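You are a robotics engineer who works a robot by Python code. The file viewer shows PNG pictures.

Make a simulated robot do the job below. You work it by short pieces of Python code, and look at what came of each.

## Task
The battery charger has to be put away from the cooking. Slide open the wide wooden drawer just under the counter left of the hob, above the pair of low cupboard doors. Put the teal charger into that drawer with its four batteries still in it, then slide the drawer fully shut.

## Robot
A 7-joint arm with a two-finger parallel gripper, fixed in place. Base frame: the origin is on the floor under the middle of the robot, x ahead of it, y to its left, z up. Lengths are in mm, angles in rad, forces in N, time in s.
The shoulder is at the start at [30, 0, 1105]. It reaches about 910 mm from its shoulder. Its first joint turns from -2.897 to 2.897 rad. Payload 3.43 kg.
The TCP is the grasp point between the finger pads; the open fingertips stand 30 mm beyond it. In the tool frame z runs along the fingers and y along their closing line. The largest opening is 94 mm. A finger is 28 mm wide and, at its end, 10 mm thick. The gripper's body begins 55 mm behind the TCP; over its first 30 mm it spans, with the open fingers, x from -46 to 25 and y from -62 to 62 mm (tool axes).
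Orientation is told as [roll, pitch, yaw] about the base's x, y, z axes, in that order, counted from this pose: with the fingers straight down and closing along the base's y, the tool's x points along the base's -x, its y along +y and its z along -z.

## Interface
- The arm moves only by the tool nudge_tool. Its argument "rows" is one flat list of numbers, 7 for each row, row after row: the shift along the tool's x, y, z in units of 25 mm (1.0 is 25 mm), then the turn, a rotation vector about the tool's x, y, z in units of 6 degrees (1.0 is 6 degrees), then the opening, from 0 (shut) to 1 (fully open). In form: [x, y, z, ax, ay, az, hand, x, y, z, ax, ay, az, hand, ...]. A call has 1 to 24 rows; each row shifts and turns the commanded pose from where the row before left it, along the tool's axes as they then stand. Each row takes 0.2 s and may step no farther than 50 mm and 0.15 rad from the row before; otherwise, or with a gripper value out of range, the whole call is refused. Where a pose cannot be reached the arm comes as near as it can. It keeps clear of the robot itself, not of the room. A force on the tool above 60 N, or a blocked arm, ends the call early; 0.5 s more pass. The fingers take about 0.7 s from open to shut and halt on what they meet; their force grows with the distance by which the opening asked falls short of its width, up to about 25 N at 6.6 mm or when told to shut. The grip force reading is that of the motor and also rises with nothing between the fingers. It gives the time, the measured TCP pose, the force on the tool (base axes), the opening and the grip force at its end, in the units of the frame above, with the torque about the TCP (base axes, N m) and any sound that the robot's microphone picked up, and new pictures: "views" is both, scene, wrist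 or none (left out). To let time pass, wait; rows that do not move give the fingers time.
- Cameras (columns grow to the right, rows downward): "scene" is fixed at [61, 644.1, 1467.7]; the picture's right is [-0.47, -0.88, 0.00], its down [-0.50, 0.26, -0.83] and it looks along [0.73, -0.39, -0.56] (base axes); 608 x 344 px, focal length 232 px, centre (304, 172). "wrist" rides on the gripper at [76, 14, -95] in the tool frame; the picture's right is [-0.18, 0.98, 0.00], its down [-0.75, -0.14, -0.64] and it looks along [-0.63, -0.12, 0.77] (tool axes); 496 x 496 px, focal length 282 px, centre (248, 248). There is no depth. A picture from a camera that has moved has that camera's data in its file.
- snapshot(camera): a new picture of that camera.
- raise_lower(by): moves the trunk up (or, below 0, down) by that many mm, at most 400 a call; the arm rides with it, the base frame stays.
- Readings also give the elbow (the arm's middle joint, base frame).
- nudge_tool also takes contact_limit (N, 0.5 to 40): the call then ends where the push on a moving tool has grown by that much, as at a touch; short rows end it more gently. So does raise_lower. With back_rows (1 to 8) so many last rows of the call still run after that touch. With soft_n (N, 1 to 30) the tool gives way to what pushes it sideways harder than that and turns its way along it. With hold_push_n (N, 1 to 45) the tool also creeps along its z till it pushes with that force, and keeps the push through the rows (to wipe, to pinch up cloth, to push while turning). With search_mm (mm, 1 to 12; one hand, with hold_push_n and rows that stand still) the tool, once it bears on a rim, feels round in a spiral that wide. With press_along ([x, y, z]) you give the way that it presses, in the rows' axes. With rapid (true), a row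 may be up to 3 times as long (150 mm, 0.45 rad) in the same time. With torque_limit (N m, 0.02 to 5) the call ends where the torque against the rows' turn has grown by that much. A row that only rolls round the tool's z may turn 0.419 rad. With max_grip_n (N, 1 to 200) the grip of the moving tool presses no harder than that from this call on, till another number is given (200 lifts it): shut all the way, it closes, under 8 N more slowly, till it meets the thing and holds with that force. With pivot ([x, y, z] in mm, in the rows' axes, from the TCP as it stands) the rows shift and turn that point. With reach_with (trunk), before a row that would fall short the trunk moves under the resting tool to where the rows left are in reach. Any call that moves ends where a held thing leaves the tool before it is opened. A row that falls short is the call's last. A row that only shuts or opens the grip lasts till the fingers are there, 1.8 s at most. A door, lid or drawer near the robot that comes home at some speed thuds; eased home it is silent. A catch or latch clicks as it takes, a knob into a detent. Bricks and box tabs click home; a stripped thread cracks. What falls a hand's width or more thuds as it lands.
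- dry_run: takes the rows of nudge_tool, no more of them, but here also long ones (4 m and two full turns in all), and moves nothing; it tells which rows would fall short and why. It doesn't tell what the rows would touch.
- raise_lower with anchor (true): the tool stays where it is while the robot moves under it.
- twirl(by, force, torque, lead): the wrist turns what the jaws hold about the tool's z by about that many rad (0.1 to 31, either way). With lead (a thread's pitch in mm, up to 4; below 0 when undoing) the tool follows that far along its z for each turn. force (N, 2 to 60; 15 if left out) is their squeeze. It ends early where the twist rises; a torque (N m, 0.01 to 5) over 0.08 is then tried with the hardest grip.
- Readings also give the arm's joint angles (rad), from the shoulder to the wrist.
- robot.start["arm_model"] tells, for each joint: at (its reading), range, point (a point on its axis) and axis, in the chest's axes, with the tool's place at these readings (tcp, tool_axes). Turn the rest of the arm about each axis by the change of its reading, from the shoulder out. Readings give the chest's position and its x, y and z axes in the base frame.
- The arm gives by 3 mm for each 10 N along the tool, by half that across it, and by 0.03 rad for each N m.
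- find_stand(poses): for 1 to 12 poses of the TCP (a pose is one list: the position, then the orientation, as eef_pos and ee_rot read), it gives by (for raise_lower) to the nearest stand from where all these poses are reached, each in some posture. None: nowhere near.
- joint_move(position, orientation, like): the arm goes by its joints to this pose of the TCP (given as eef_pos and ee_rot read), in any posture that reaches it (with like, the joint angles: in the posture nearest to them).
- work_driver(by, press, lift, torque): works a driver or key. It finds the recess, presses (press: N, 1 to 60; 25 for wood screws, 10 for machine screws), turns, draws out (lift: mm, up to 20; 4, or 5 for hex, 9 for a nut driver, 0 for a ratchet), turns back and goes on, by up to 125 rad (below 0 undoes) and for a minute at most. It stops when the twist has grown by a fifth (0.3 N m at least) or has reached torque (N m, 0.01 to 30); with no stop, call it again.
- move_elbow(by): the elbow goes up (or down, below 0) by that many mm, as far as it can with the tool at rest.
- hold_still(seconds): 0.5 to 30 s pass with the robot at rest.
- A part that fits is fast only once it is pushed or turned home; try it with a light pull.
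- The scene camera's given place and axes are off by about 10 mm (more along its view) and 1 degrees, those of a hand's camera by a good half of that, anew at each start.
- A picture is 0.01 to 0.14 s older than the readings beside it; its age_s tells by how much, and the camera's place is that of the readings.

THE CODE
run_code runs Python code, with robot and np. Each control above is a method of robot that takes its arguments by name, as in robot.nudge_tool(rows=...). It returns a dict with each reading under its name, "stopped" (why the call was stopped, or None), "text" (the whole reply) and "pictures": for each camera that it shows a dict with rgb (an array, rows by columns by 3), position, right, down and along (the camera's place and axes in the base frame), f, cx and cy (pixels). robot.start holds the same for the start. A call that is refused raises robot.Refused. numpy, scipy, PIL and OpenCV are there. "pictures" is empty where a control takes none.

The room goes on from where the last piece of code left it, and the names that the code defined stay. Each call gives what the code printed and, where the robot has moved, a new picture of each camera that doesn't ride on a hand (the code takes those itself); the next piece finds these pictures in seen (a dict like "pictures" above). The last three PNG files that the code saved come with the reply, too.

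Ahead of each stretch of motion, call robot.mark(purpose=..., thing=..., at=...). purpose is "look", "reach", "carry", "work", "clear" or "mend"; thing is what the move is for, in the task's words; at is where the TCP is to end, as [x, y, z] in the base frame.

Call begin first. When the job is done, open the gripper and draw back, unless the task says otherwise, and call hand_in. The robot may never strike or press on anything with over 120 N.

Request:
begin()

```text
The code runs in /workdir/runs/start0.
time: 0.0
eef_pos: [332.1, -275.9, 1252.7]
ee_rot: [0.001, 0.001, 0.001]
ft_force: [0.1, 0.0, -0.5]
moment: [0.0, -0.03, 0.01]
opening: 93.8
gripper_force: 0.0
joint angles: [0.714, 0.093, -0.031, 1.606, 0.003, 1.442, -0.745]
elbow: [84.0, -45.6, 1466.7]
trunk travel left (down, up): [-115.0, 475.0]
chest position: [0.5, -0.4, 1104.3]
chest axes: [[1.0, 0.0002, -0.0001], [-0.0002, 1.0, 0.0001], [0.0001, -0.0001, 1.0]]
at 0 s; pictures: scene
```

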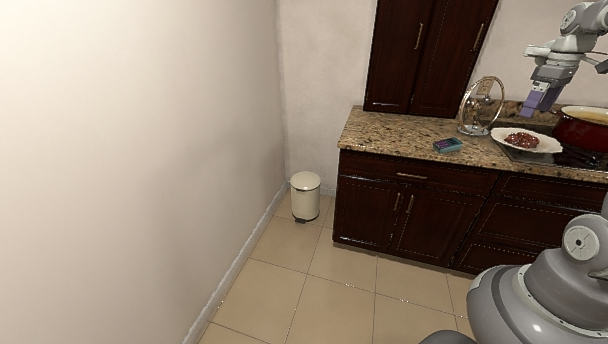

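```python
from PIL import Image
import json
s=robot.start
print(s.keys())
print(s['text'])
print(s['arm_model'])
sc=robot.snapshot(camera='scene')
wr=robot.snapshot(camera='wrist')
print(sc.keys())
P=sc['pictures']['scene']; W=wr['pictures']['wrist']
for p in (P,W):
    print({k:v for k,v in p.items() if k!='rgb'})
Image.fromarray(P['rgb']).crop((320,60,608,290)).resize((1440,1150),Image.LANCZOS).save('a.png')
Image.fromarray(W['rgb']).resize((992,992),Image.LANCZOS).save('b.png')
```

```text
dict_keys(['stopped', 'text', 'time', 'eef_pos', 'ee_rot', 'ft_force', 'moment', 'opening', 'gripper_force', 'joint angles', 'elbow', 'trunk travel left (down, up)', 'chest position', 'chest axes', 'pictures', 'arm_model'])
time: 0.0
eef_pos: [332.1, -275.9, 1252.7]
ee_rot: [0.001, 0.001, 0.001]
ft_force: [0.1, 0.0, -0.5]
moment: [0.0, -0.03, 0.01]
opening: 93.8
gripper_force: 0.0
joint angles: [0.714, 0.093, -0.031, 1.606, 0.003, 1.442, -0.745]
elbow: [84.0, -45.6, 1466.7]
trunk travel left (down, up): [-115.0, 475.0]
chest position: [0.5, -0.4, 1104.3]
chest axes: [[1.0, 0.0002, -0.0001], [-0.0002, 1.0, 0.0001], [0.0001, -0.0001, 1.0]]
{'at': [0.71384, 0.0925, -0.03107, 1.60658, 0.00297, 1.44251, -0.74526], 'range': [[-2.86234, 2.86234], [-1.46608, 2.05949], [-2.56563, 2.56563], [0.03491, 2.56563], [-2.86234, 2.86234], [-2.00713, 2.00713], [-3.00197, 3.00197]], 'point': [[29.9, 0.1, -165.4], [29.9, 0.1, 0.2], [37.5, -6.5, 109.0], [82.7, -47.2, 359.2], [164.7, -122.7, 382.7], [331.2, -276.3, 353.5], [331.3, -276.3, 283.5]], 'axis': [[0.0001, -0.0001, -1.0], [0.6547, 0.7559, 0.0], [0.0697, -0.0604, 0.9957], [0.6778, 0.7353, -0.0028], [0.729, -0.6725, -0.1277], [0.678, 0.735, 0.0], [0.0002, -0.0002, -1.0]], 'slides': [False, False, False, False, False, False, False], 'tcp': [331.3,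 -276.4, 148.5], 'tool_axes': [[-1.0, -0.0002, -0.0002], [-0.0002, 1.0, -0.0002], [0.0002, -0.0002, -1.0]]}
dict_keys(['stopped', 'text', 'taken', 'pictures'])
{'position': array([  61. ,  644.1, 1467.7]), 'right': array([-0.4664, -0.8846,  0.    ]), 'down': array([-0.4958,  0.2614, -0.8281]), 'along': array([ 0.7326, -0.3862, -0.5605]), 'f': 232.4, 'cx': 304.0, 'cy': 172.0, 'age_s': 0.115}
{'position': array([ 254.9, -262.5, 1349.8]), 'right': array([ 0.1833,  0.9831, -0.0015]), 'down': array([ 0.7534, -0.1395,  0.6426]), 'along': array([ 0.6314, -0.1189, -0.7662]), 'f': 281.8, 'cx': 248.0, 'cy': 248.0, 'age_s': 0.044}
at 0 s; pictures: a.png, b.png
```

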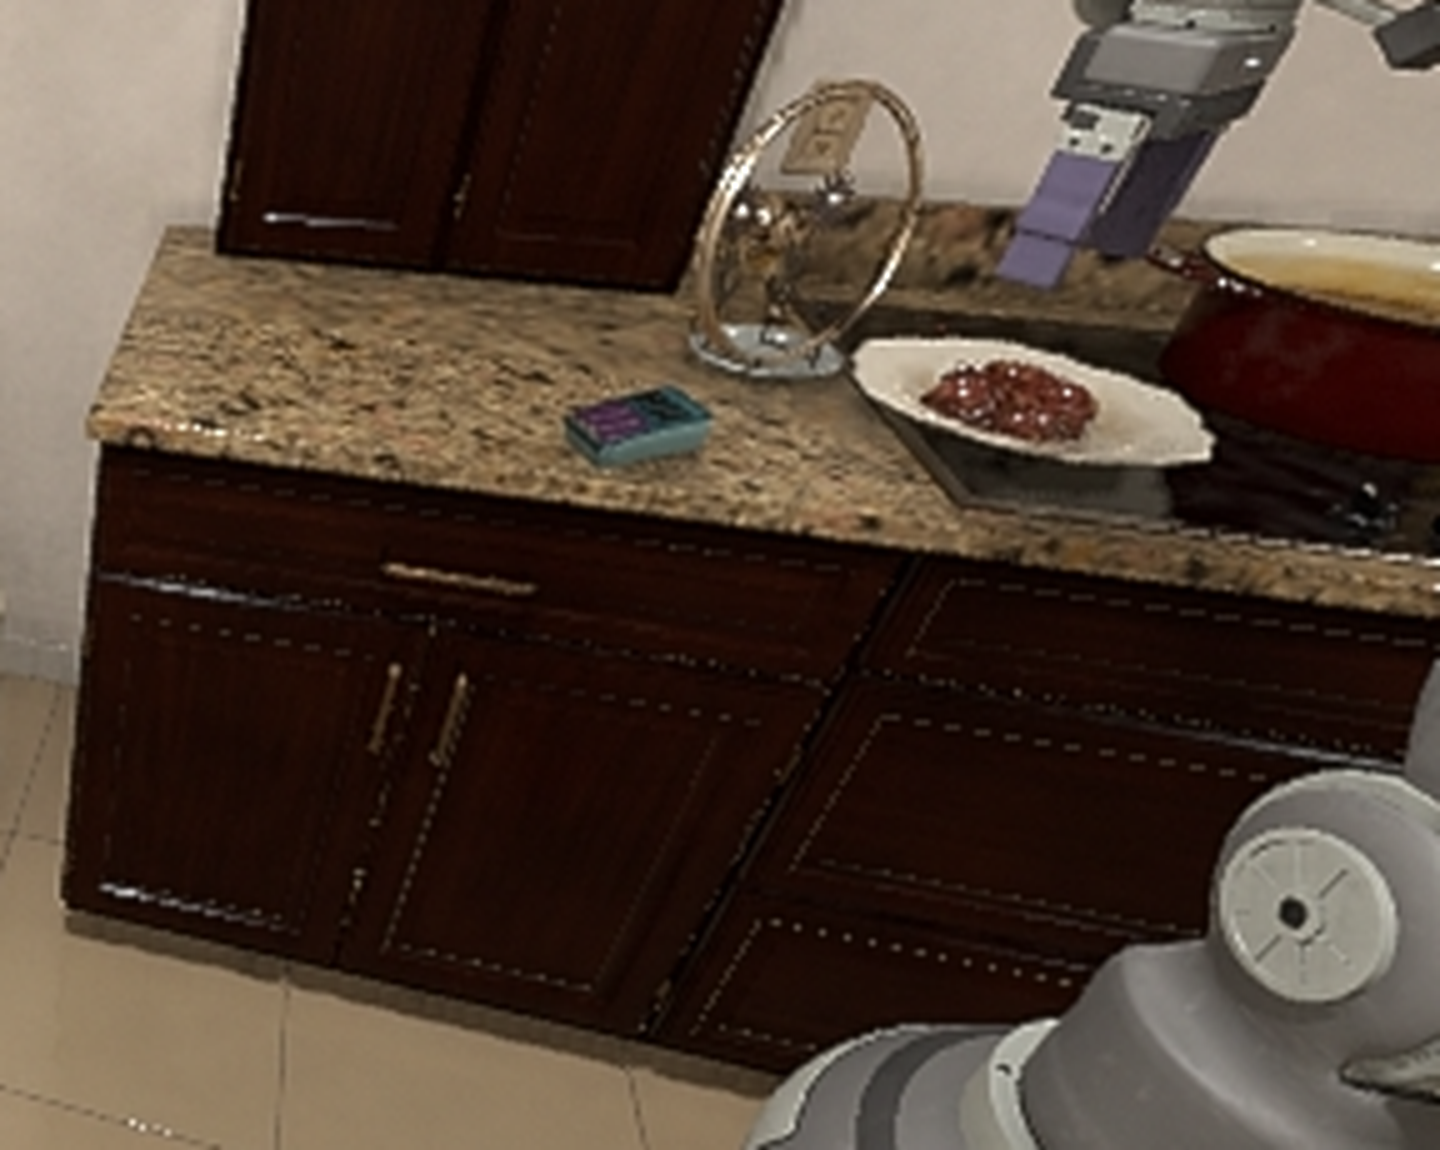

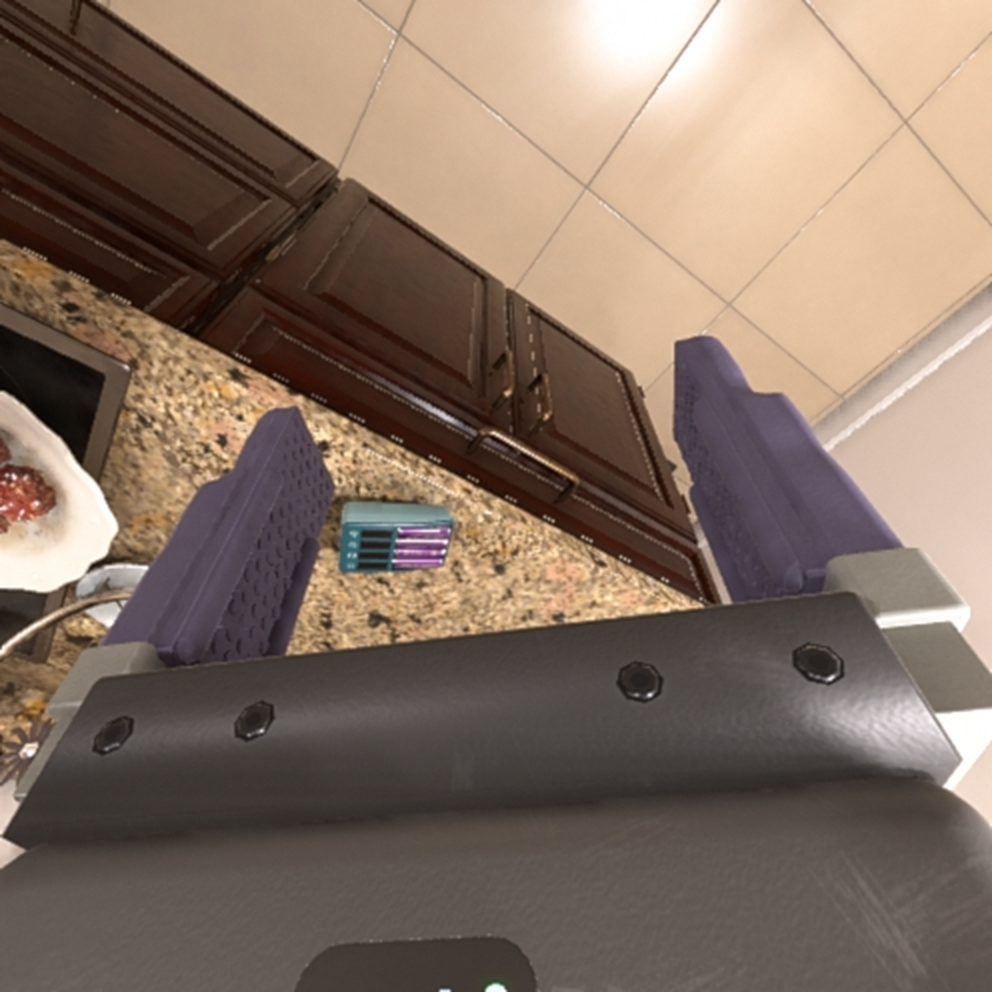

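```python
import cv2
from scipy.spatial.transform import Rotation as Rot
P0=P;W0=W
def crop(p,box,k,name,gamma=1.0,grid=10):
    im=p['rgb'] if isinstance(p,dict) else p
    im=(255*(im/255.)**gamma).astype(np.uint8)
    x0,y0,x1,y1=box
    c=np.array(Image.fromarray(im).crop(box).resize(((x1-x0)*k,(y1-y0)*k),Image.BICUBIC))
    if grid:
        for x in range((x0//grid+1)*grid,x1,grid):
            X=int((x-x0)*k); cv2.line(c,(X,0),(X,8),(0,255,0),1); cv2.putText(c,str(x),(X-12,20),0,0.4,(0,255,0),1)
        for y in range((y0//grid+1)*grid,y1,grid):
            Y=int((y-y0)*k); cv2.line(c,(0,Y),(8,Y),(0,255,0),1); cv2.putText(c,str(y),(10,Y+4),0,0.4,(0,255,0),1)
    Image.fromarray(c).save(name)
def ray(p,u,v):
    d=np.array(p['along'])+np.array(p['right'])*(u-p['cx'])/p['f']+np.array(p['down'])*(v-p['cy'])/p['f']
    return np.array(p['position'],float),d/np.linalg.norm(d)
def tri(*obs):
    A=np.zeros((3,3));b=np.zeros(3);R=[]
    for p,u,v in obs:
        o,d=ray(p,u,v);M=np.eye(3)-np.outer(d,d);A+=M;b+=M@o;R.append((o,M))
    x=np.linalg.solve(A,b)
    return x.round(1),[round(float(np.linalg.norm(M@(x-o))),1) for o,M in R]
def onz(p,u,v,z):
    o,d=ray(p,u,v);return o+d*(z-o[2])/d[2]
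def proj(p,X):
    d=np.array(X)-p['position'];z=d@p['along']
    return np.array([p['cx']+p['f']*(d@p['right'])/z,p['cy']+p['f']*(d@p['down'])/z])
crop(P,(380,120,480,220),10,'a.png',0.6)
crop(W,(160,160,300,300),8,'b.png',0.8)
```

```text
at 0 s; pictures: a.png, b.png
```

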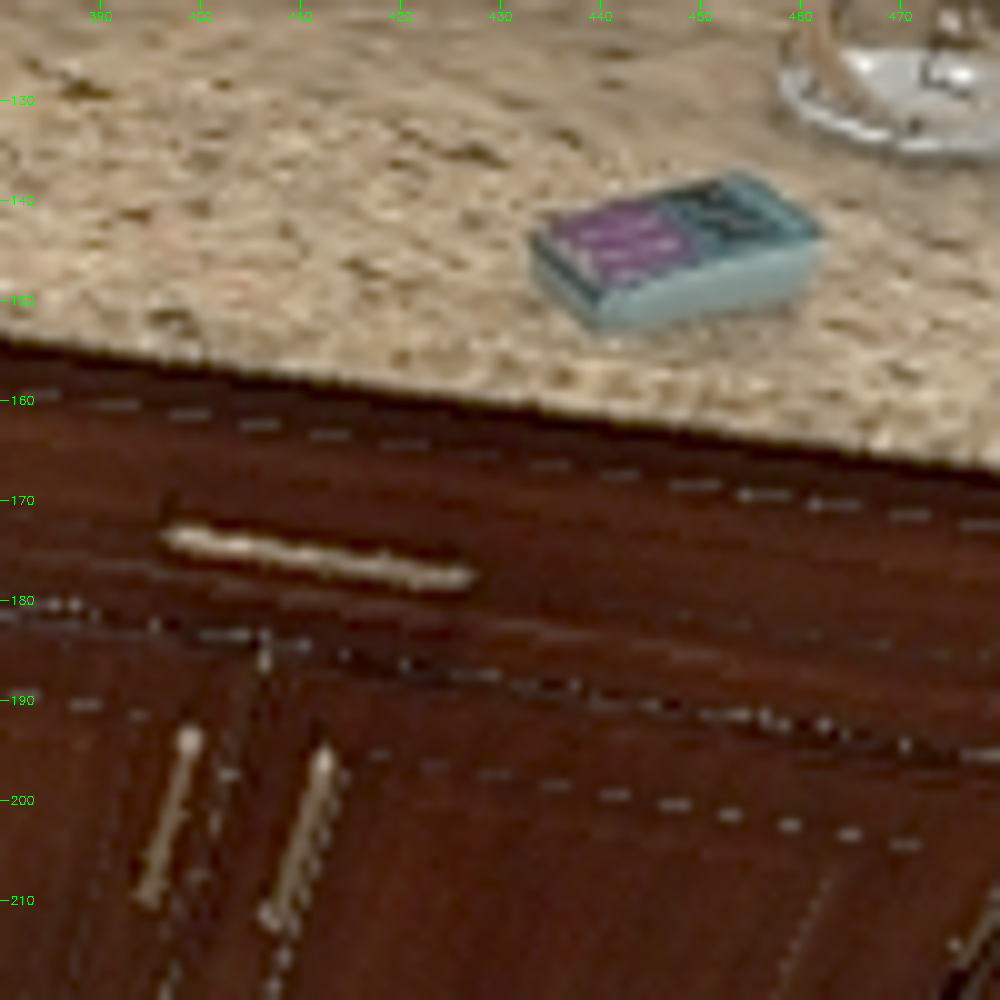

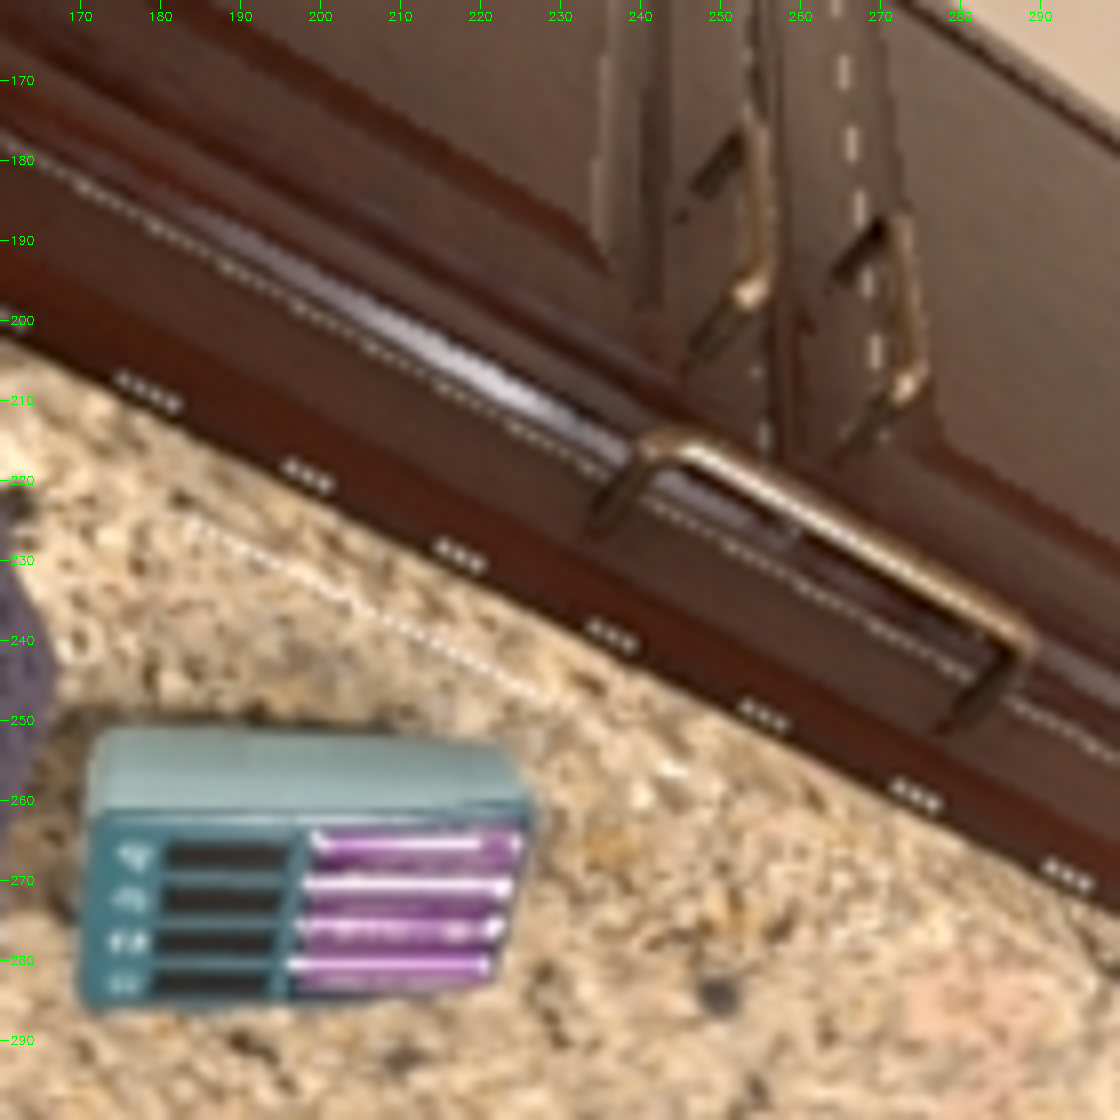

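```python
pts={'hL':((396.8,173.5),(288.5,240)),'hR':((427,177.7),(243,214.5)),
'dL':((398.8,193.8),(273.5,208)),'dR':((412.3,196),(253.8,196.5)),
'dLb':((394.8,209.5),(272,187.5)),'dRb':((407.5,212),(254,175.5)),
'c1':((440,149.8),(226.5,260)),'c2':((462,143.3),(171.5,261.5)),'c3':((453.8,137.2),(170.3,286)),'c4':((433,143.3),(221.5,283.5)),
}
for k,(a,b) in pts.items(): print(k,tri((P,*a),(W,*b)))
crop(P,(325,90,608,290),5,'a.png',0.5,20)
crop(W,(0,0,400,330),3,'b.png',0.7,20)
```

```text
hL (array([ 713.5, -243.4,  786.3]), [1.2, 1.2])
hR (array([ 611.4, -341.7,  792.4]), [0.2, 0.2])
dL (array([ 689.4, -270.7,  659.9]), [0.6, 0.6])
dR (array([ 641.6, -319.6,  661. ]), [0.9, 0.9])
dLb (array([ 683.1, -267.2,  550.7]), [0.6, 0.6])
dRb (array([ 634.5, -315.8,  549.7]), [0.4, 0.4])
c1 (array([ 616. , -373.4,  940. ]), [0.6, 0.6])
c2 (array([ 578.9, -467.2,  967.3]), [1.9, 1.9])
c3 (array([ 638.1, -491.7,  969.3]), [0.6, 0.6])
c4 (array([ 674.7, -398.3,  943.1]), [0.8, 0.8])
at 0 s; pictures: a.png, b.png
```

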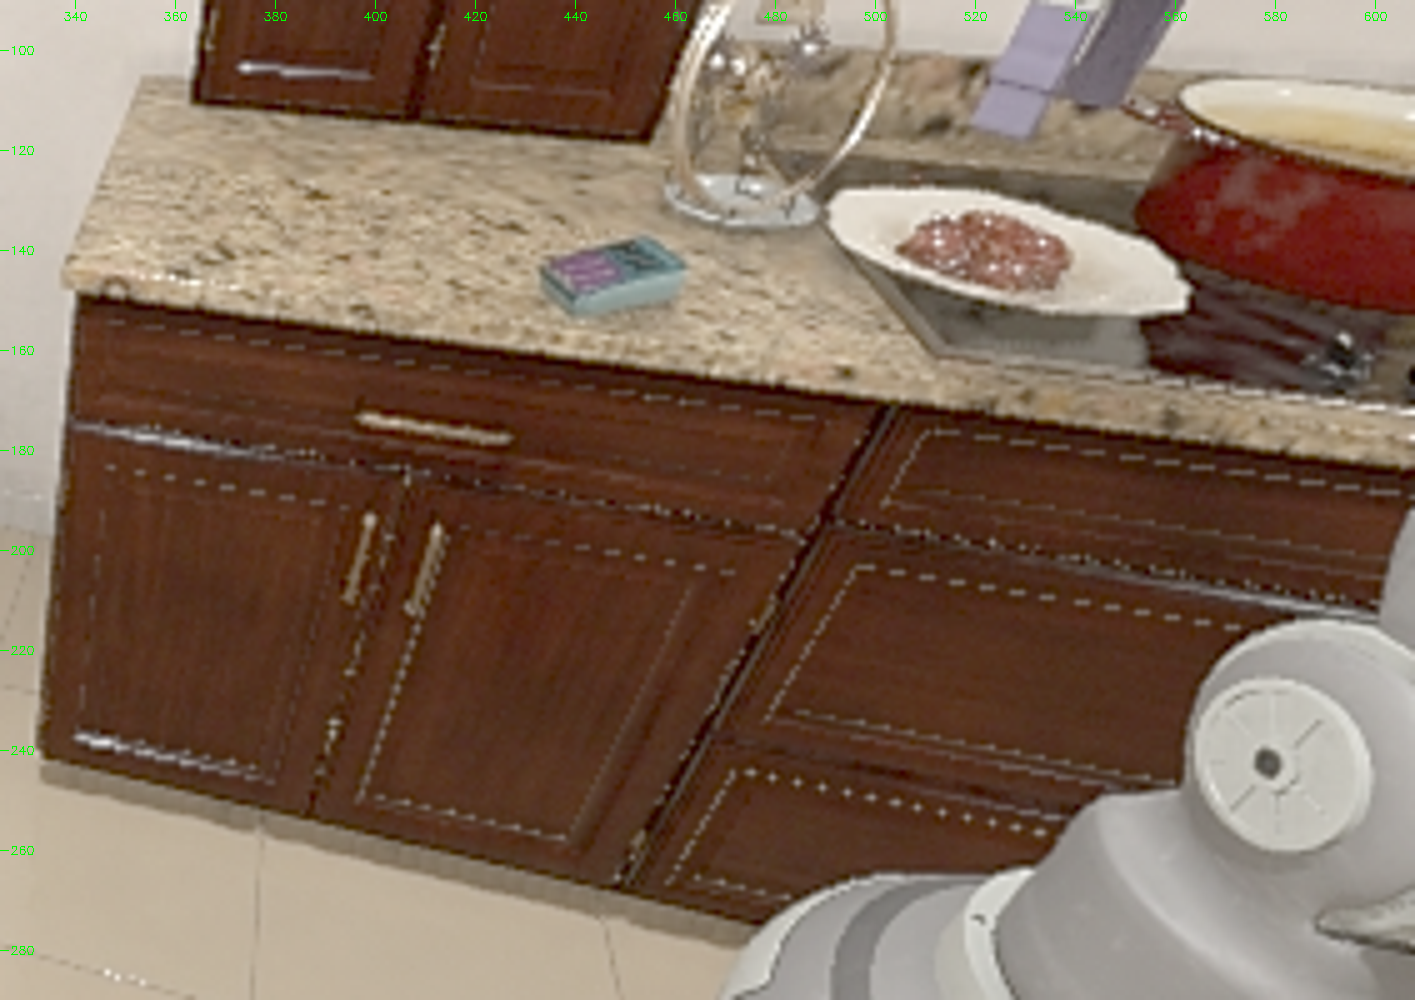

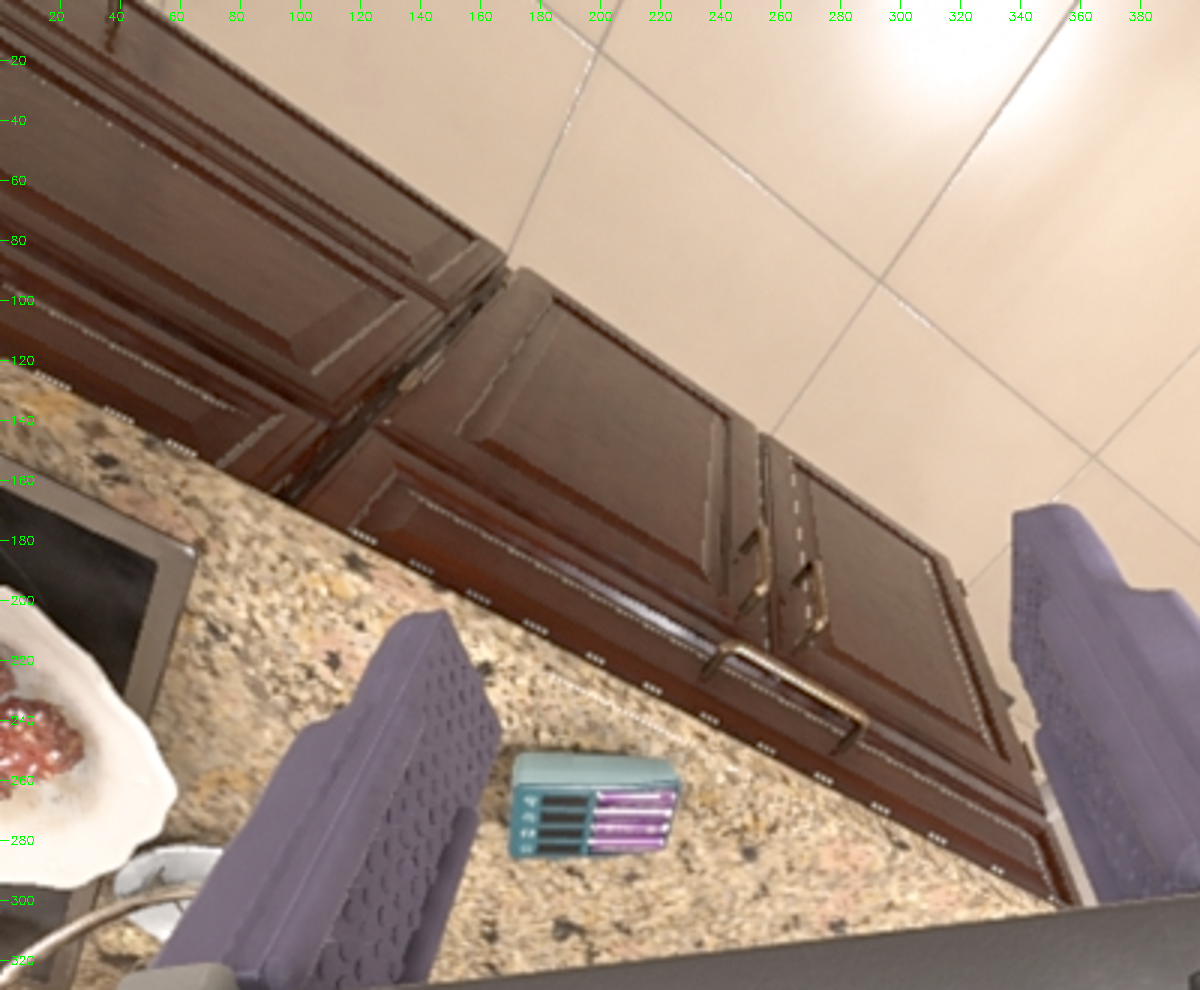

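```python
def ang(a,b): d=np.array(b)-np.array(a); return np.degrees(np.arctan2(d[1],d[0]))
for nm,p,a,b,z in [('W counter lower edge',W,(0,120.5),(352,301),885),('P counter lower edge',P,(341,148.3),(606,183.3),885),('W door bottom',W,(174,89),(316,185),110),('P door bottom',P,(334,242),(449,268),110),('tile',W,(199.5,17),(365,152),0)]:
    A=onz(p,*a,z);B=onz(p,*b,z);print(nm,A.round(),B.round(),ang(A,B))
pts={'hob corner':((512.5,161),(66,183.5)),'drawer R bottom':((487,197.5),(125,143)),'drawer L bottom':((338.5,175),(347,269)),'door R bottom':((448.5,268),(174,89)),'door L bottom':((333,241.5),(316,185)),'door mid bottom':((386.5,253.5),(252.5,144))}
n=np.array([1,-1,0])/2**.5;t=np.array([1,1,0])/2**.5
for k,(a,b) in pts.items():
    X,e=tri((P,*a),(W,*b));print(k,X,e,(X@n).round(),(X@t).round())
for uv in [(234,227),(278,251),(243,214.5),(288.5,240)]:
    X=onz(W,*uv,789);print(X.round(),(X@n).round(),(X@t).round())
# robot self check in scene cam
print(proj(P,[332,-276+52,1223]),proj(P,[332,-276-52,1223]),proj(P,[30,0,1105]))
crop(P,(400,0,608,344),4,'a.png',0.8,20)
```

```text
W counter lower edge [ 312. -668.  885.] [ 860. -106.  885.] 45.724153482691946
P counter lower edge [929. -34. 885.] [ 160. -833.  885.] -133.86391493942335
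W door bottom [ 429. -590.  110.] [946. -59. 110.] 45.78724310762822
P door bottom [938. -63. 110.] [ 417. -605.  110.] -133.85107066484412
tile [ 236. -444.    0.] [872. 199.   0.] 45.30171113806302
hob corner [ 413.5 -599.4  924. ] [0.3, 0.3] 716.0 -131.0
drawer R bottom [ 423.7 -576.9  713.4] [2.5, 2.5] 708.0 -108.0
drawer L bottom [958.8 -60.7 682.1] [3.8, 3.8] 721.0 635.0
door R bottom [ 420.7 -587.3  125.2] [5.9, 5.9] 713.0 -118.0
door L bottom [945.4 -58.9 110. ] [0.4, 0.4] 710.0 627.0
door mid bottom [ 691.6 -326.8  110.5] [3.2, 3.2] 720.0 258.0
[ 645. -371.  789.] 718.0 194.0
[ 741. -274.  789.] 718.0 330.0
[ 613. -342.  789.] 676.0 192.0
[ 710. -244.  789.] 674.0 330.0
[526.2088482  117.04862556] [543.72426027 111.2678047 ] [620.24522228 251.76316754]
at 0 s; pictures: a.png
```

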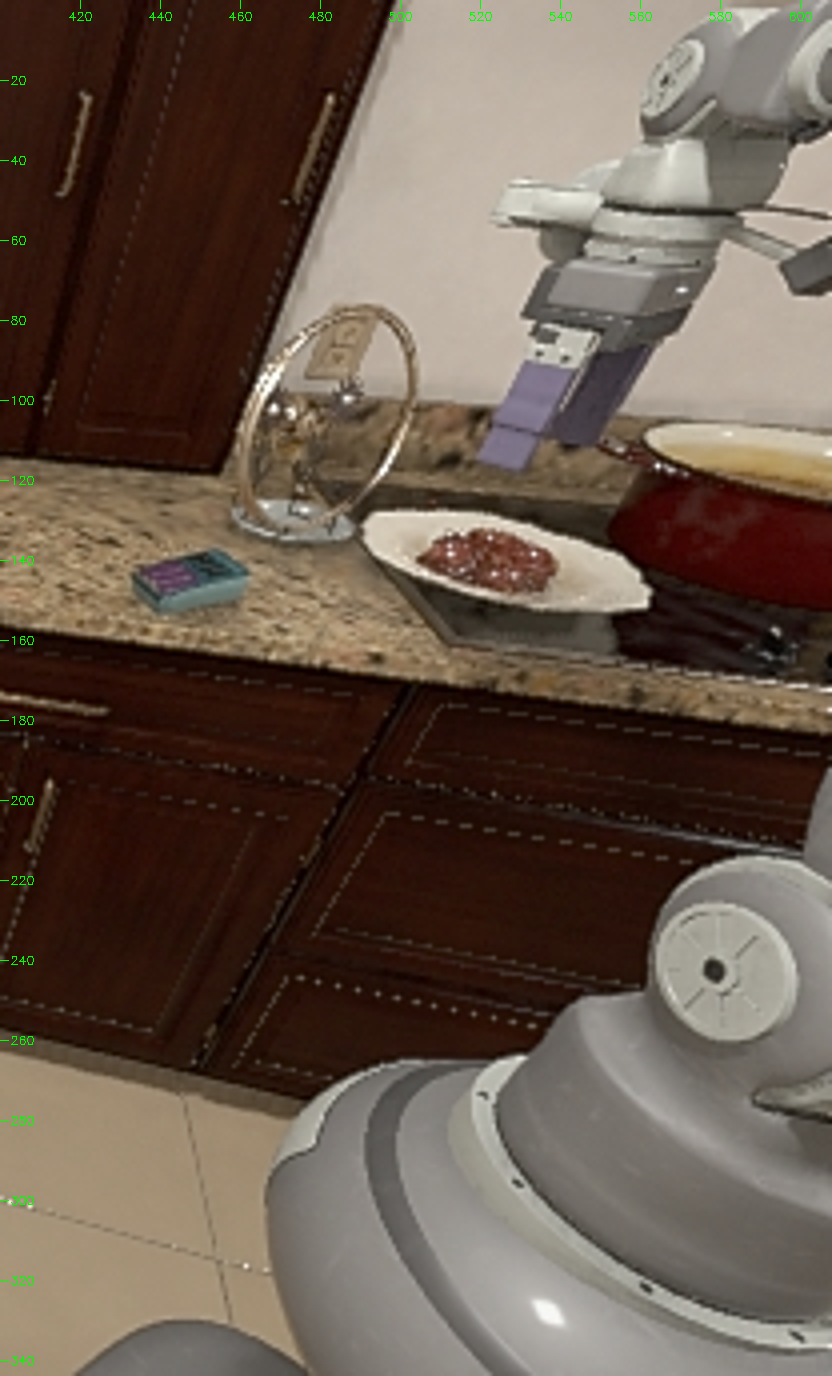

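```python
from scipy.spatial.transform import Slerp
from scipy.interpolate import CubicSpline, PchipInterpolator
R0=np.diag([-1.,1,-1])
def Rof(e): return Rot.from_euler('xyz',e).as_matrix()@R0
def eul(R): return Rot.from_matrix(R@R0.T).as_euler('xyz')
a_=np.radians(45.8)
t=np.array([np.cos(a_),np.sin(a_),0]);n=np.array([np.sin(a_),-np.cos(a_),0]);up=np.array([0,0,1.])
def C(X): X=np.array(X);return np.array([X@n,X@t,X[2]]).round(1)
def B(a,b,z): return a*n+b*t+z*up
def Rh(th):
    th=np.radians(th);z=n*np.cos(th)-up*np.sin(th);x=-t;return np.c_[x,np.cross(z,x),z]
last=robot.start
def cur(): return np.array(last['eef_pos'],float),Rof(last['ee_rot'])
def torows(p,R,poses):
    rows=[]
    for q,S,h in poses:
        d=R.T@(q-p)/25; w=Rot.from_matrix(R.T@S).as_rotvec()/np.radians(6)
        rows+=list(d)+list(w)+[float(np.clip(h,0,1))];p,R=q,S
    return [float(x) for x in rows]
def ease(N,ramp=0.3):
    s=(np.arange(N)+.5)/N;v=np.minimum(1,np.minimum(s,1-s)/ramp);return np.cumsum(v)/v.sum()
def bez(ps,s):
    ps=[np.array(p,float) for p in ps]
    while len(ps)>1: ps=[a*(1-s)+b*s for a,b in zip(ps[:-1],ps[1:])]
    return ps[0]
def path(ctrl,Ra,Rb,h0,h1,N,rs=(0,1),hs=(0,1),ramp=0.3):
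    ss=np.linspace(0,1,400);pp=np.array([bez(ctrl,s) for s in ss]);L=np.r_[0,np.cumsum(np.linalg.norm(np.diff(pp,axis=0),axis=1))]
    sl=Slerp([0,1],Rot.from_matrix([Ra,Rb]));out=[]
    for s in ease(N,ramp):
        u=np.interp(s*L[-1],L,ss)
        r=np.clip((s-rs[0])/(rs[1]-rs[0]),0,1);k=np.clip((s-hs[0])/(hs[1]-hs[0]),0,1)
        out.append((bez(ctrl,u),sl(r).as_matrix(),h0+(h1-h0)*k))
    return out
def chk(rows):
    r=np.array(rows).reshape(-1,7);print(len(r),'rows, max step',(np.linalg.norm(r[:,:3],axis=1)*25).max().round(1),(np.linalg.norm(r[:,3:6],axis=1)*np.radians(6)).max().round(3))
def go(poses,**kw):
    global last
    rows=torows(*cur(),poses);chk(rows)
    last=robot.nudge_tool(rows=rows,**kw);print(last['text']);print('ntz',C(last['eef_pos']),'F',C(last['ft_force']),'aim',C(poses[-1][0]));return last
H=np.array([662,-292.5,789.]);print(C(H))
p,R=cur()
for th in (20,30):
    Rg=Rh(th);pre=H-100*Rg[:,2]
    ps=path([p,pre],R,Rg,1,.5,8)+[(H-10*Rg[:,2],Rg,.5)]+[(H-10*Rg[:,2]-n*d,Rg,.5) for d in range(40,321,40)]
    print(th,eul(Rg),robot.dry_run(rows=torows(p,R,ps)))
for z in (700,800,900): print(onz(P,467,300,z).round(),onz(P,490,266,z).round())
```

```text
[678.5 251.8 789. ]
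20 [-1.22173048  0.          0.7993608 ] {'stopped': None, 'text': 'every row is in reach', 'every row is in reach': '', 'pictures': {}}
30 [-1.04719755  0.          0.7993608 ] {'stopped': None, 'text': 'every row is in reach', 'every row is in reach': '', 'pictures': {}}
[161.  -7. 700.] [ 197. -203.  700.]
[148.  78. 800.] [179. -93. 800.]
[135. 162. 900.] [162.  17. 900.]
at 0 s; pictures: scene
```

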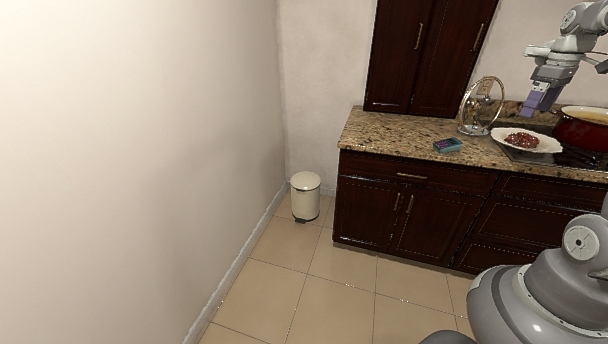

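```python
M=robot.start['arm_model'];ch=np.array(robot.start['chest position'])
def fk(q):
    Rr=np.eye(3);pp=np.zeros(3);P_=[];A_=[]
    for i in range(7):
        a=np.array(M['axis'][i]);a=a/np.linalg.norm(a);o=np.array(M['point'][i])
        P_.append(Rr@o+pp+ch);A_.append(Rr@a)
        r=Rot.from_rotvec(a*(q[i]-M['at'][i])).as_matrix()
        pp=pp+Rr@(o-r@o);Rr=Rr@r
    return Rr@np.array(M['tcp'])+pp+ch,Rr@np.array(M['tool_axes']).T,np.array(P_),np.array(A_)
def ik(q,p,R):
    q=np.array(q,float)
    for _ in range(200):
        x,S,P_,A_=fk(q);e=np.r_[(p-x)/300,Rot.from_matrix(R@S.T).as_rotvec()]
        if np.linalg.norm(e)<1e-4:break
        J=np.r_[np.cross(A_,x-P_).T/300,A_.T]
        dq=J.T@np.linalg.solve(J@J.T+1e-4*np.eye(6),e);q+=dq*min(1,.05/np.abs(dq).max())
    return q
def sim(ps,q=None,ev=2):
    q=last['joint angles'] if q is None else q
    for i,(a,S,h) in enumerate(ps):
        q=ik(q,a,S);f=fk(q)
        if i%ev==ev-1: print(i,C(a),q.round(2),'elb',C(f[2][3]).round(),'wr',C(f[2][5]).round())
    return q
Rg=Rh(30);pre=H-100*Rg[:,2]
ps=path([p,B(440,200,950),pre],R,Rg,1,.5,18)+[(H-10*Rg[:,2],Rg,.5)]+[(H-10*Rg[:,2]-n*d,Rg,.5) for d in range(40,281,40)]
sim(ps)
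```

```text
1 [ 430.9   40.9 1239.6] [ 0.7   0.08 -0.02  1.66 -0.01  1.37 -0.74] elb [  88.   25. 1464.] wr [ 425.   43. 1444.]
3 [ 433.3   62.4 1200.3] [ 0.66  0.06  0.02  1.81 -0.06  1.17 -0.7 ] elb [  80.   28. 1466.] wr [ 409.   71. 1404.]
5 [ 440.5   97.6 1135.6] [ 0.58  0.08  0.07  2.01 -0.21  0.83 -0.59] elb [  85.   36. 1465.] wr [ 386.  115. 1333.]
7 [ 454.2  135.4 1065.6] [ 0.45  0.18  0.06  2.15 -0.58  0.5  -0.24] elb [ 119.   56. 1456.] wr [ 368.  157. 1250.]
9 [475.9 171.9 997. ] [ 0.08  0.39 -0.25  2.21 -1.36  0.28  0.56] elb [ 160.  123. 1428.] wr [ 359.  194. 1164.]
11 [508.2 206.  931.5] [ 0.12  0.63 -0.15  2.15 -2.18  0.47  1.34] elb [ 219.  166. 1377.] wr [ 365.  223. 1077.]
13 [549.4 233.6 876.8] [ 0.15  0.86 -0.09  2.01 -2.4   0.68  1.47] elb [ 268.  194. 1313.] wr [385. 243. 999.]
15 [580.5 247.7 847.8] [ 0.15  1.   -0.1   1.89 -2.49  0.76  1.48] elb [ 290.  207. 1270.] wr [406. 250. 955.]
17 [591.9 251.8 839. ] [ 0.16  1.04 -0.1   1.84 -2.51  0.78  1.48] elb [ 296.  210. 1256.] wr [414. 252. 942.]
19 [629.9 251.8 794. ] [ 0.2   1.19 -0.11  1.65 -2.52  0.74  1.47] elb [ 319.  209. 1204.] wr [452. 252. 896.]
21 [549.9 251.8 794. ] [ 0.13  1.13 -0.07  1.9  -2.52  0.92  1.55] elb [ 300.  226. 1226.] wr [372. 252. 896.]
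23 [469.9 251.8 794. ] [ 0.05  1.11 -0.01  2.11 -2.46  1.09  1.63] elb [ 279.  246. 1234.] wr [292. 252. 896.]
25 [389.9 251.8 794. ] [-0.04  1.12  0.06  2.27 -2.35  1.25  1.72] elb [ 256.  273. 1231.] wr [212. 252. 896.]
at 0 s; pictures: none, as the robot has not moved
```

```python
robot.mark(purpose='reach',thing='drawer handle',at=[float(x) for x in H])
p,R=cur()
r=go(path([p,B(460,200,950),pre],R,Rg,1,.5,22,ramp=0.2),views='both')
W1=r['pictures']['wrist'];P1=r['pictures']['scene']
crop(W1,(0,0,496,496),2,'a.png',0.7,20)
print(proj(W1,H))
```

```text
22 rows, max step 28.6 0.073
time: 5.0
eef_pos: [600.5, -233.4, 841.0]
ee_rot: [-1.05, 0.002, 0.801]
ft_force: [-1.1, 0.1, 0.0]
moment: [-0.01, 0.02, 0.0]
opening: 47.8
gripper_force: 0.0
joint angles: [0.129, 1.047, -0.136, 1.838, -2.513, 0.768, 1.503]
elbow: [361.4, -45.1, 1255.8]
joints allow a turn about the tool's z of: [2.793, -5.411]
trunk travel left (down, up): [-115.0, 475.0]
chest position: [0.6, -0.4, 1104.0]
chest axes: [[1.0, 0.0, -0.0003], [0.0, 1.0, 0.0001], [0.0003, -0.0001, 1.0]]
ntz [593.2 251.3 841. ] F [-0.9 -0.7  0. ] aim [591.9 251.8 839. ]
[248.86741499 155.11419511]
at 5 s; pictures: scene, a.png
```

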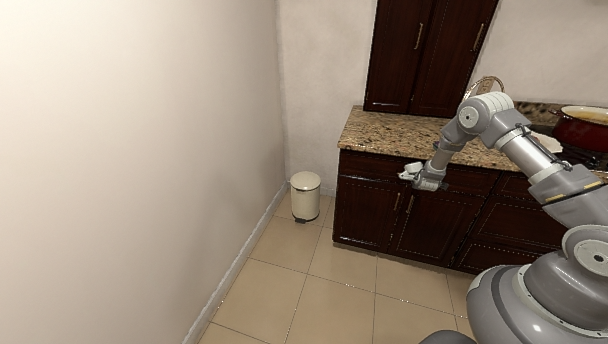

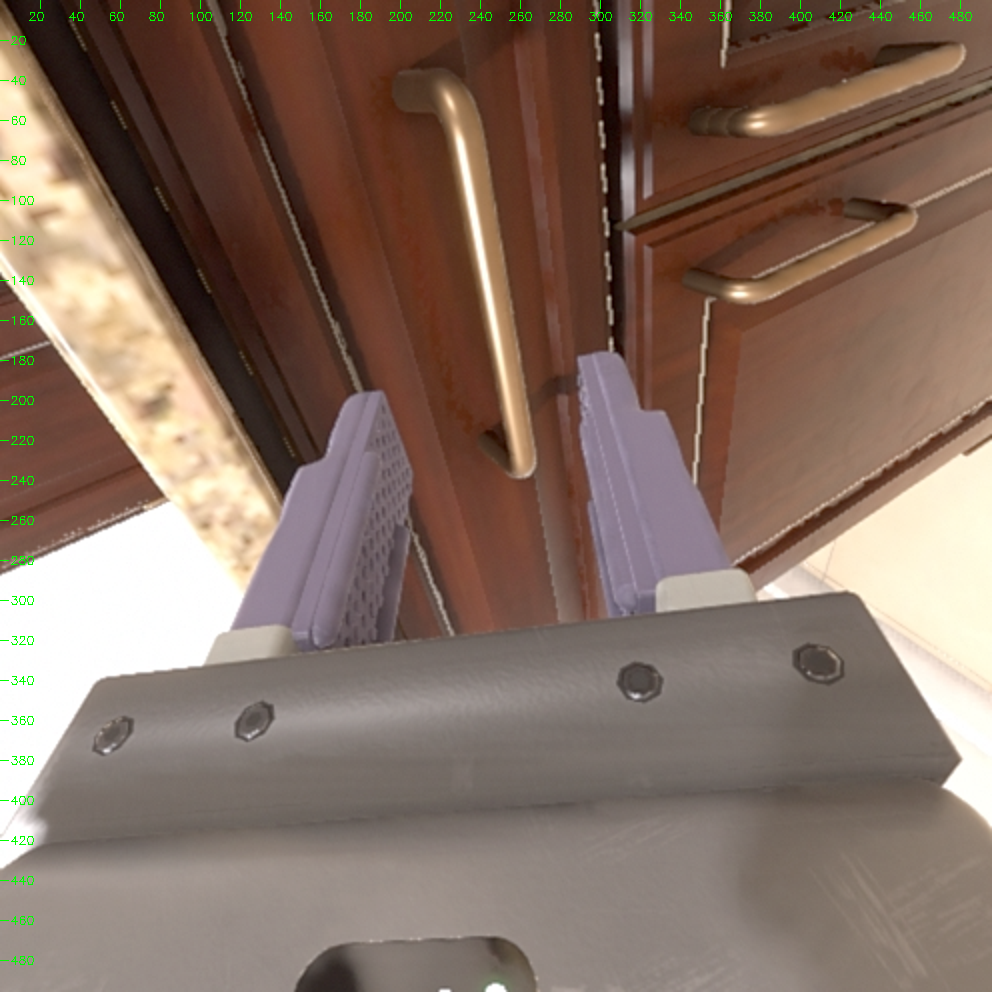

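```python
pts={'hL':((396.8,173.5),(288.5,240),(261.5,233)),'hR':((427,177.7),(243,214.5),(227,46)),
'postL':(None,(278,251),(244,219)),'postR':(None,(234,227),(201,45)),
'dL':((398.8,193.8),(273.5,208),(367,146)),'dR':((412.3,196),(253.8,196.5),(374,61))}
for k,(a,b,c) in pts.items():
    X,e=tri((W0,*b),(W1,*c));print(k,C(X),e)
    if a: X,e=tri((P0,*a),(W0,*b),(W1,*c));print('   3',C(X),e)
# finger-tip corners in picture as calibration check
p,R=cur()
for y in(-23.9,23.9):
  for x in (-14,14): print(x,y,proj(W1,p+R@[x,y,30]).round(1))
crop(W1,(140,150,350,330),5,'a.png',0.8,10)
crop(P1,(380,120,480,220),10,'b.png',0.6)
```

```text
hL [677.1 318.8 791.5] [0.3, 0.3]
   3 [680.5 322.5 788.1] [1.3, 1.8, 1.6]
hR [679.8 185.5 788.1] [2.8, 2.8]
   3 [676.4 183.6 791.7] [2.3, 2.2, 4.3]
postL [722.9 325.8 785.9] [4.0, 4.0]
postR [722.6 185.6 787.1] [1.2, 1.2]
dL [676.8 282.8 673.9] [1.6, 1.6]
   3 [682.5 287.2 662.9] [2.7, 1.3, 3.6]
dR [681.9 219.5 666.7] [2.4, 2.4]
   3 [682.7 219.5 663.3] [2.9, 1.2, 3.9]
-14 -23.9 [206.5 236. ]
14 -23.9 [190.8 191.6]
-14 23.9 [292.8 222.9]
14 23.9 [287.9 174.9]
at 5 s; pictures: a.png, b.png
```

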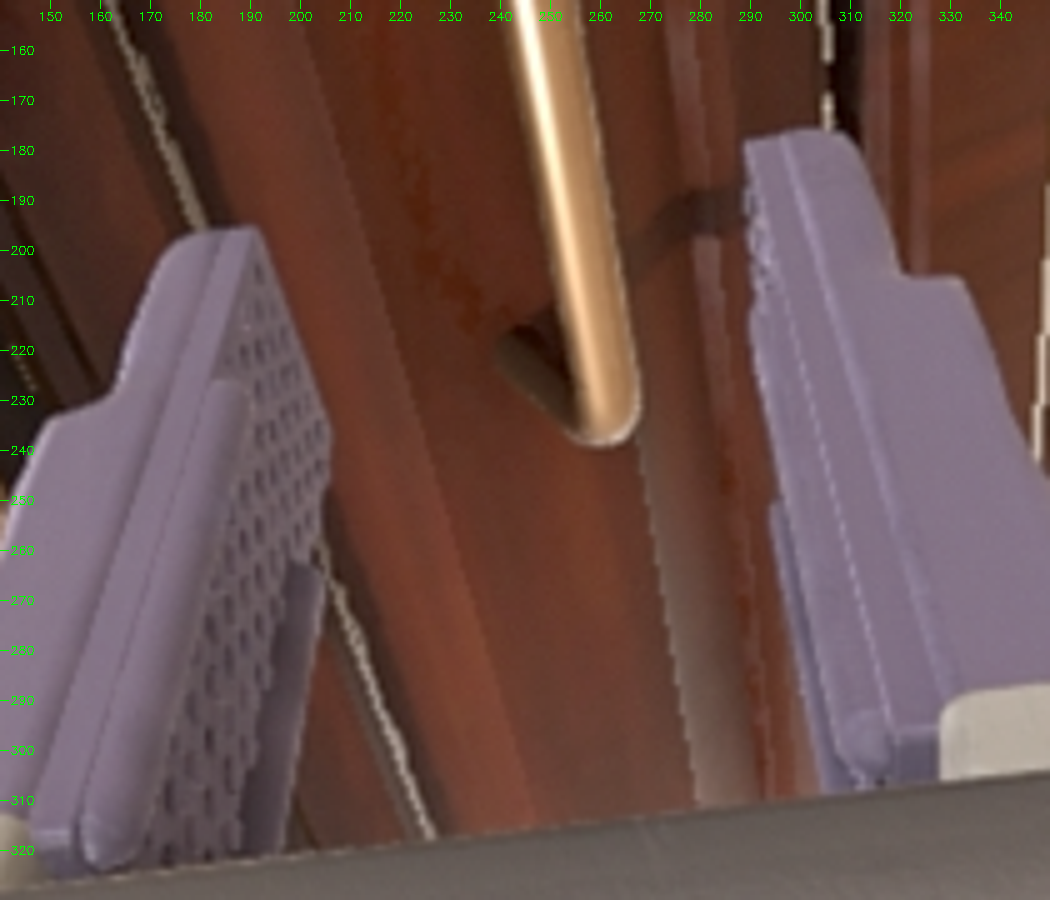

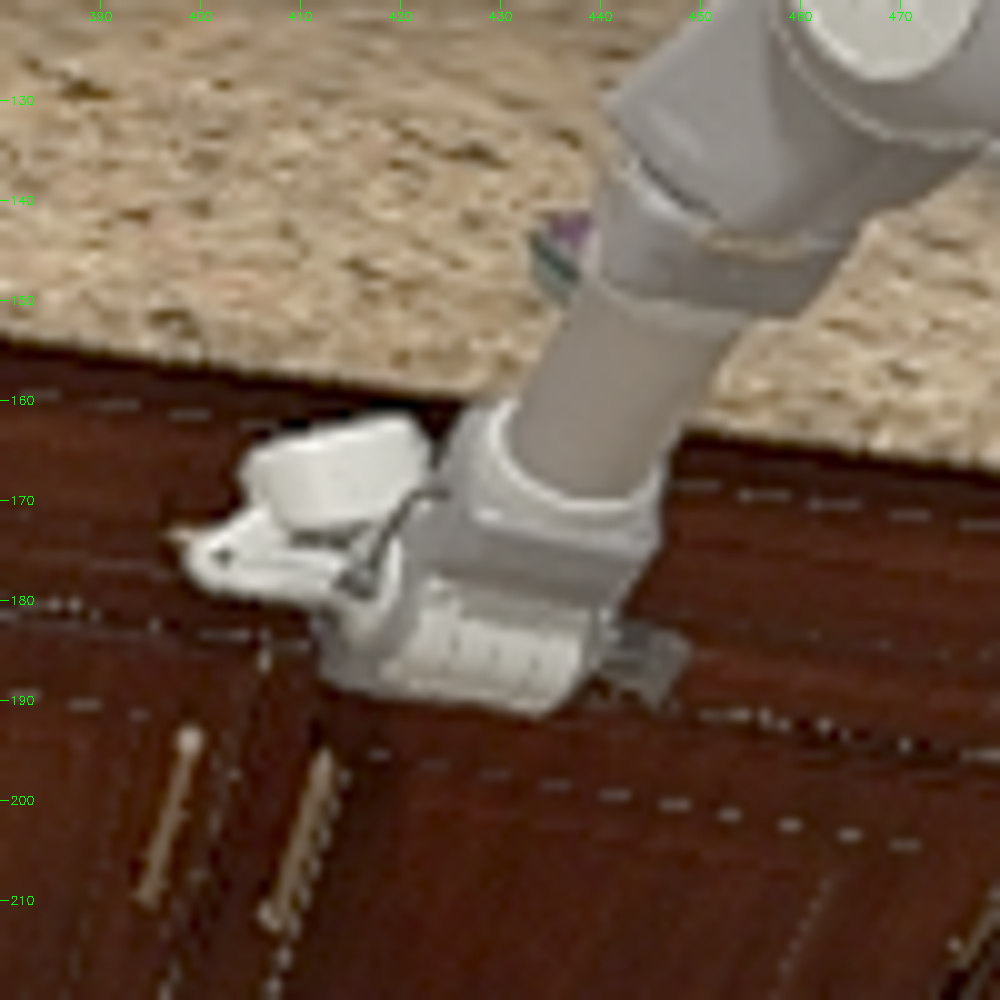

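```python
H=B(679,253,788.5);G=H-9*Rg[:,2]
robot.mark(purpose='reach',thing='drawer handle',at=[float(x) for x in G])
p,R=cur()
r=go(path([p,G],R,Rg,.5,.36,6),views='wrist')
W2=r['pictures']['wrist'];crop(W2,(0,0,496,496),2,'a.png',0.7,20);print(proj(W2,H))
if r['stopped'] is None and np.linalg.norm(r['ft_force'])<4:
    last=r=robot.nudge_tool(rows=[0,0,0,0,0,0,0],views='wrist');print(r['text'])
    W3=r['pictures']['wrist'];crop(W3,(0,0,496,496),2,'b.png',0.7,20)
```

```text
6 rows, max step 21.7 0.001
time: 6.8
eef_pos: [657.7, -285.3, 791.5]
ee_rot: [-1.044, 0.0, 0.798]
ft_force: [0.0, 0.1, 0.6]
moment: [-0.01, -0.01, -0.01]
opening: 33.8
gripper_force: 0.1
joint angles: [0.206, 1.248, -0.154, 1.489, -2.498, 0.623, 1.431]
elbow: [377.5, -78.8, 1185.7]
joints allow a turn about the tool's z of: [2.793, -5.411]
trunk travel left (down, up): [-115.0, 475.0]
chest position: [0.6, -0.4, 1104.0]
chest axes: [[1.0, 0.0, -0.0003], [0.0, 1.0, 0.0001], [0.0003, -0.0001, 1.0]]
ntz [670.4 254.  791.5] F [-0.1  0.1  0.6] aim [671.2 253.  793. ]
[247.07634814 235.45767805]
time: 7.5
eef_pos: [657.9, -286.0, 792.4]
ee_rot: [-1.045, -0.001, 0.796]
ft_force: [-0.5, -1.3, 1.4]
mean force: [0.1, -0.08, -0.06]
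moment: [0.02, -0.03, -0.04]
opening: 11.2
gripper_force: 25.5
joint angles: [0.206, 1.246, -0.154, 1.489, -2.496, 0.623, 1.431]
elbow: [378.7, -79.4, 1187.5]
joints allow a turn about the tool's z of: [2.793, -5.411]
trunk travel left (down, up): [-115.0, 475.0]
chest position: [0.6, -0.4, 1104.0]
chest axes: [[1.0, 0.0, -0.0003], [0.0, 1.0, 0.0001], [0.0003, -0.0001, 1.0]]
at 8 s; pictures: scene, a.png, b.png
```

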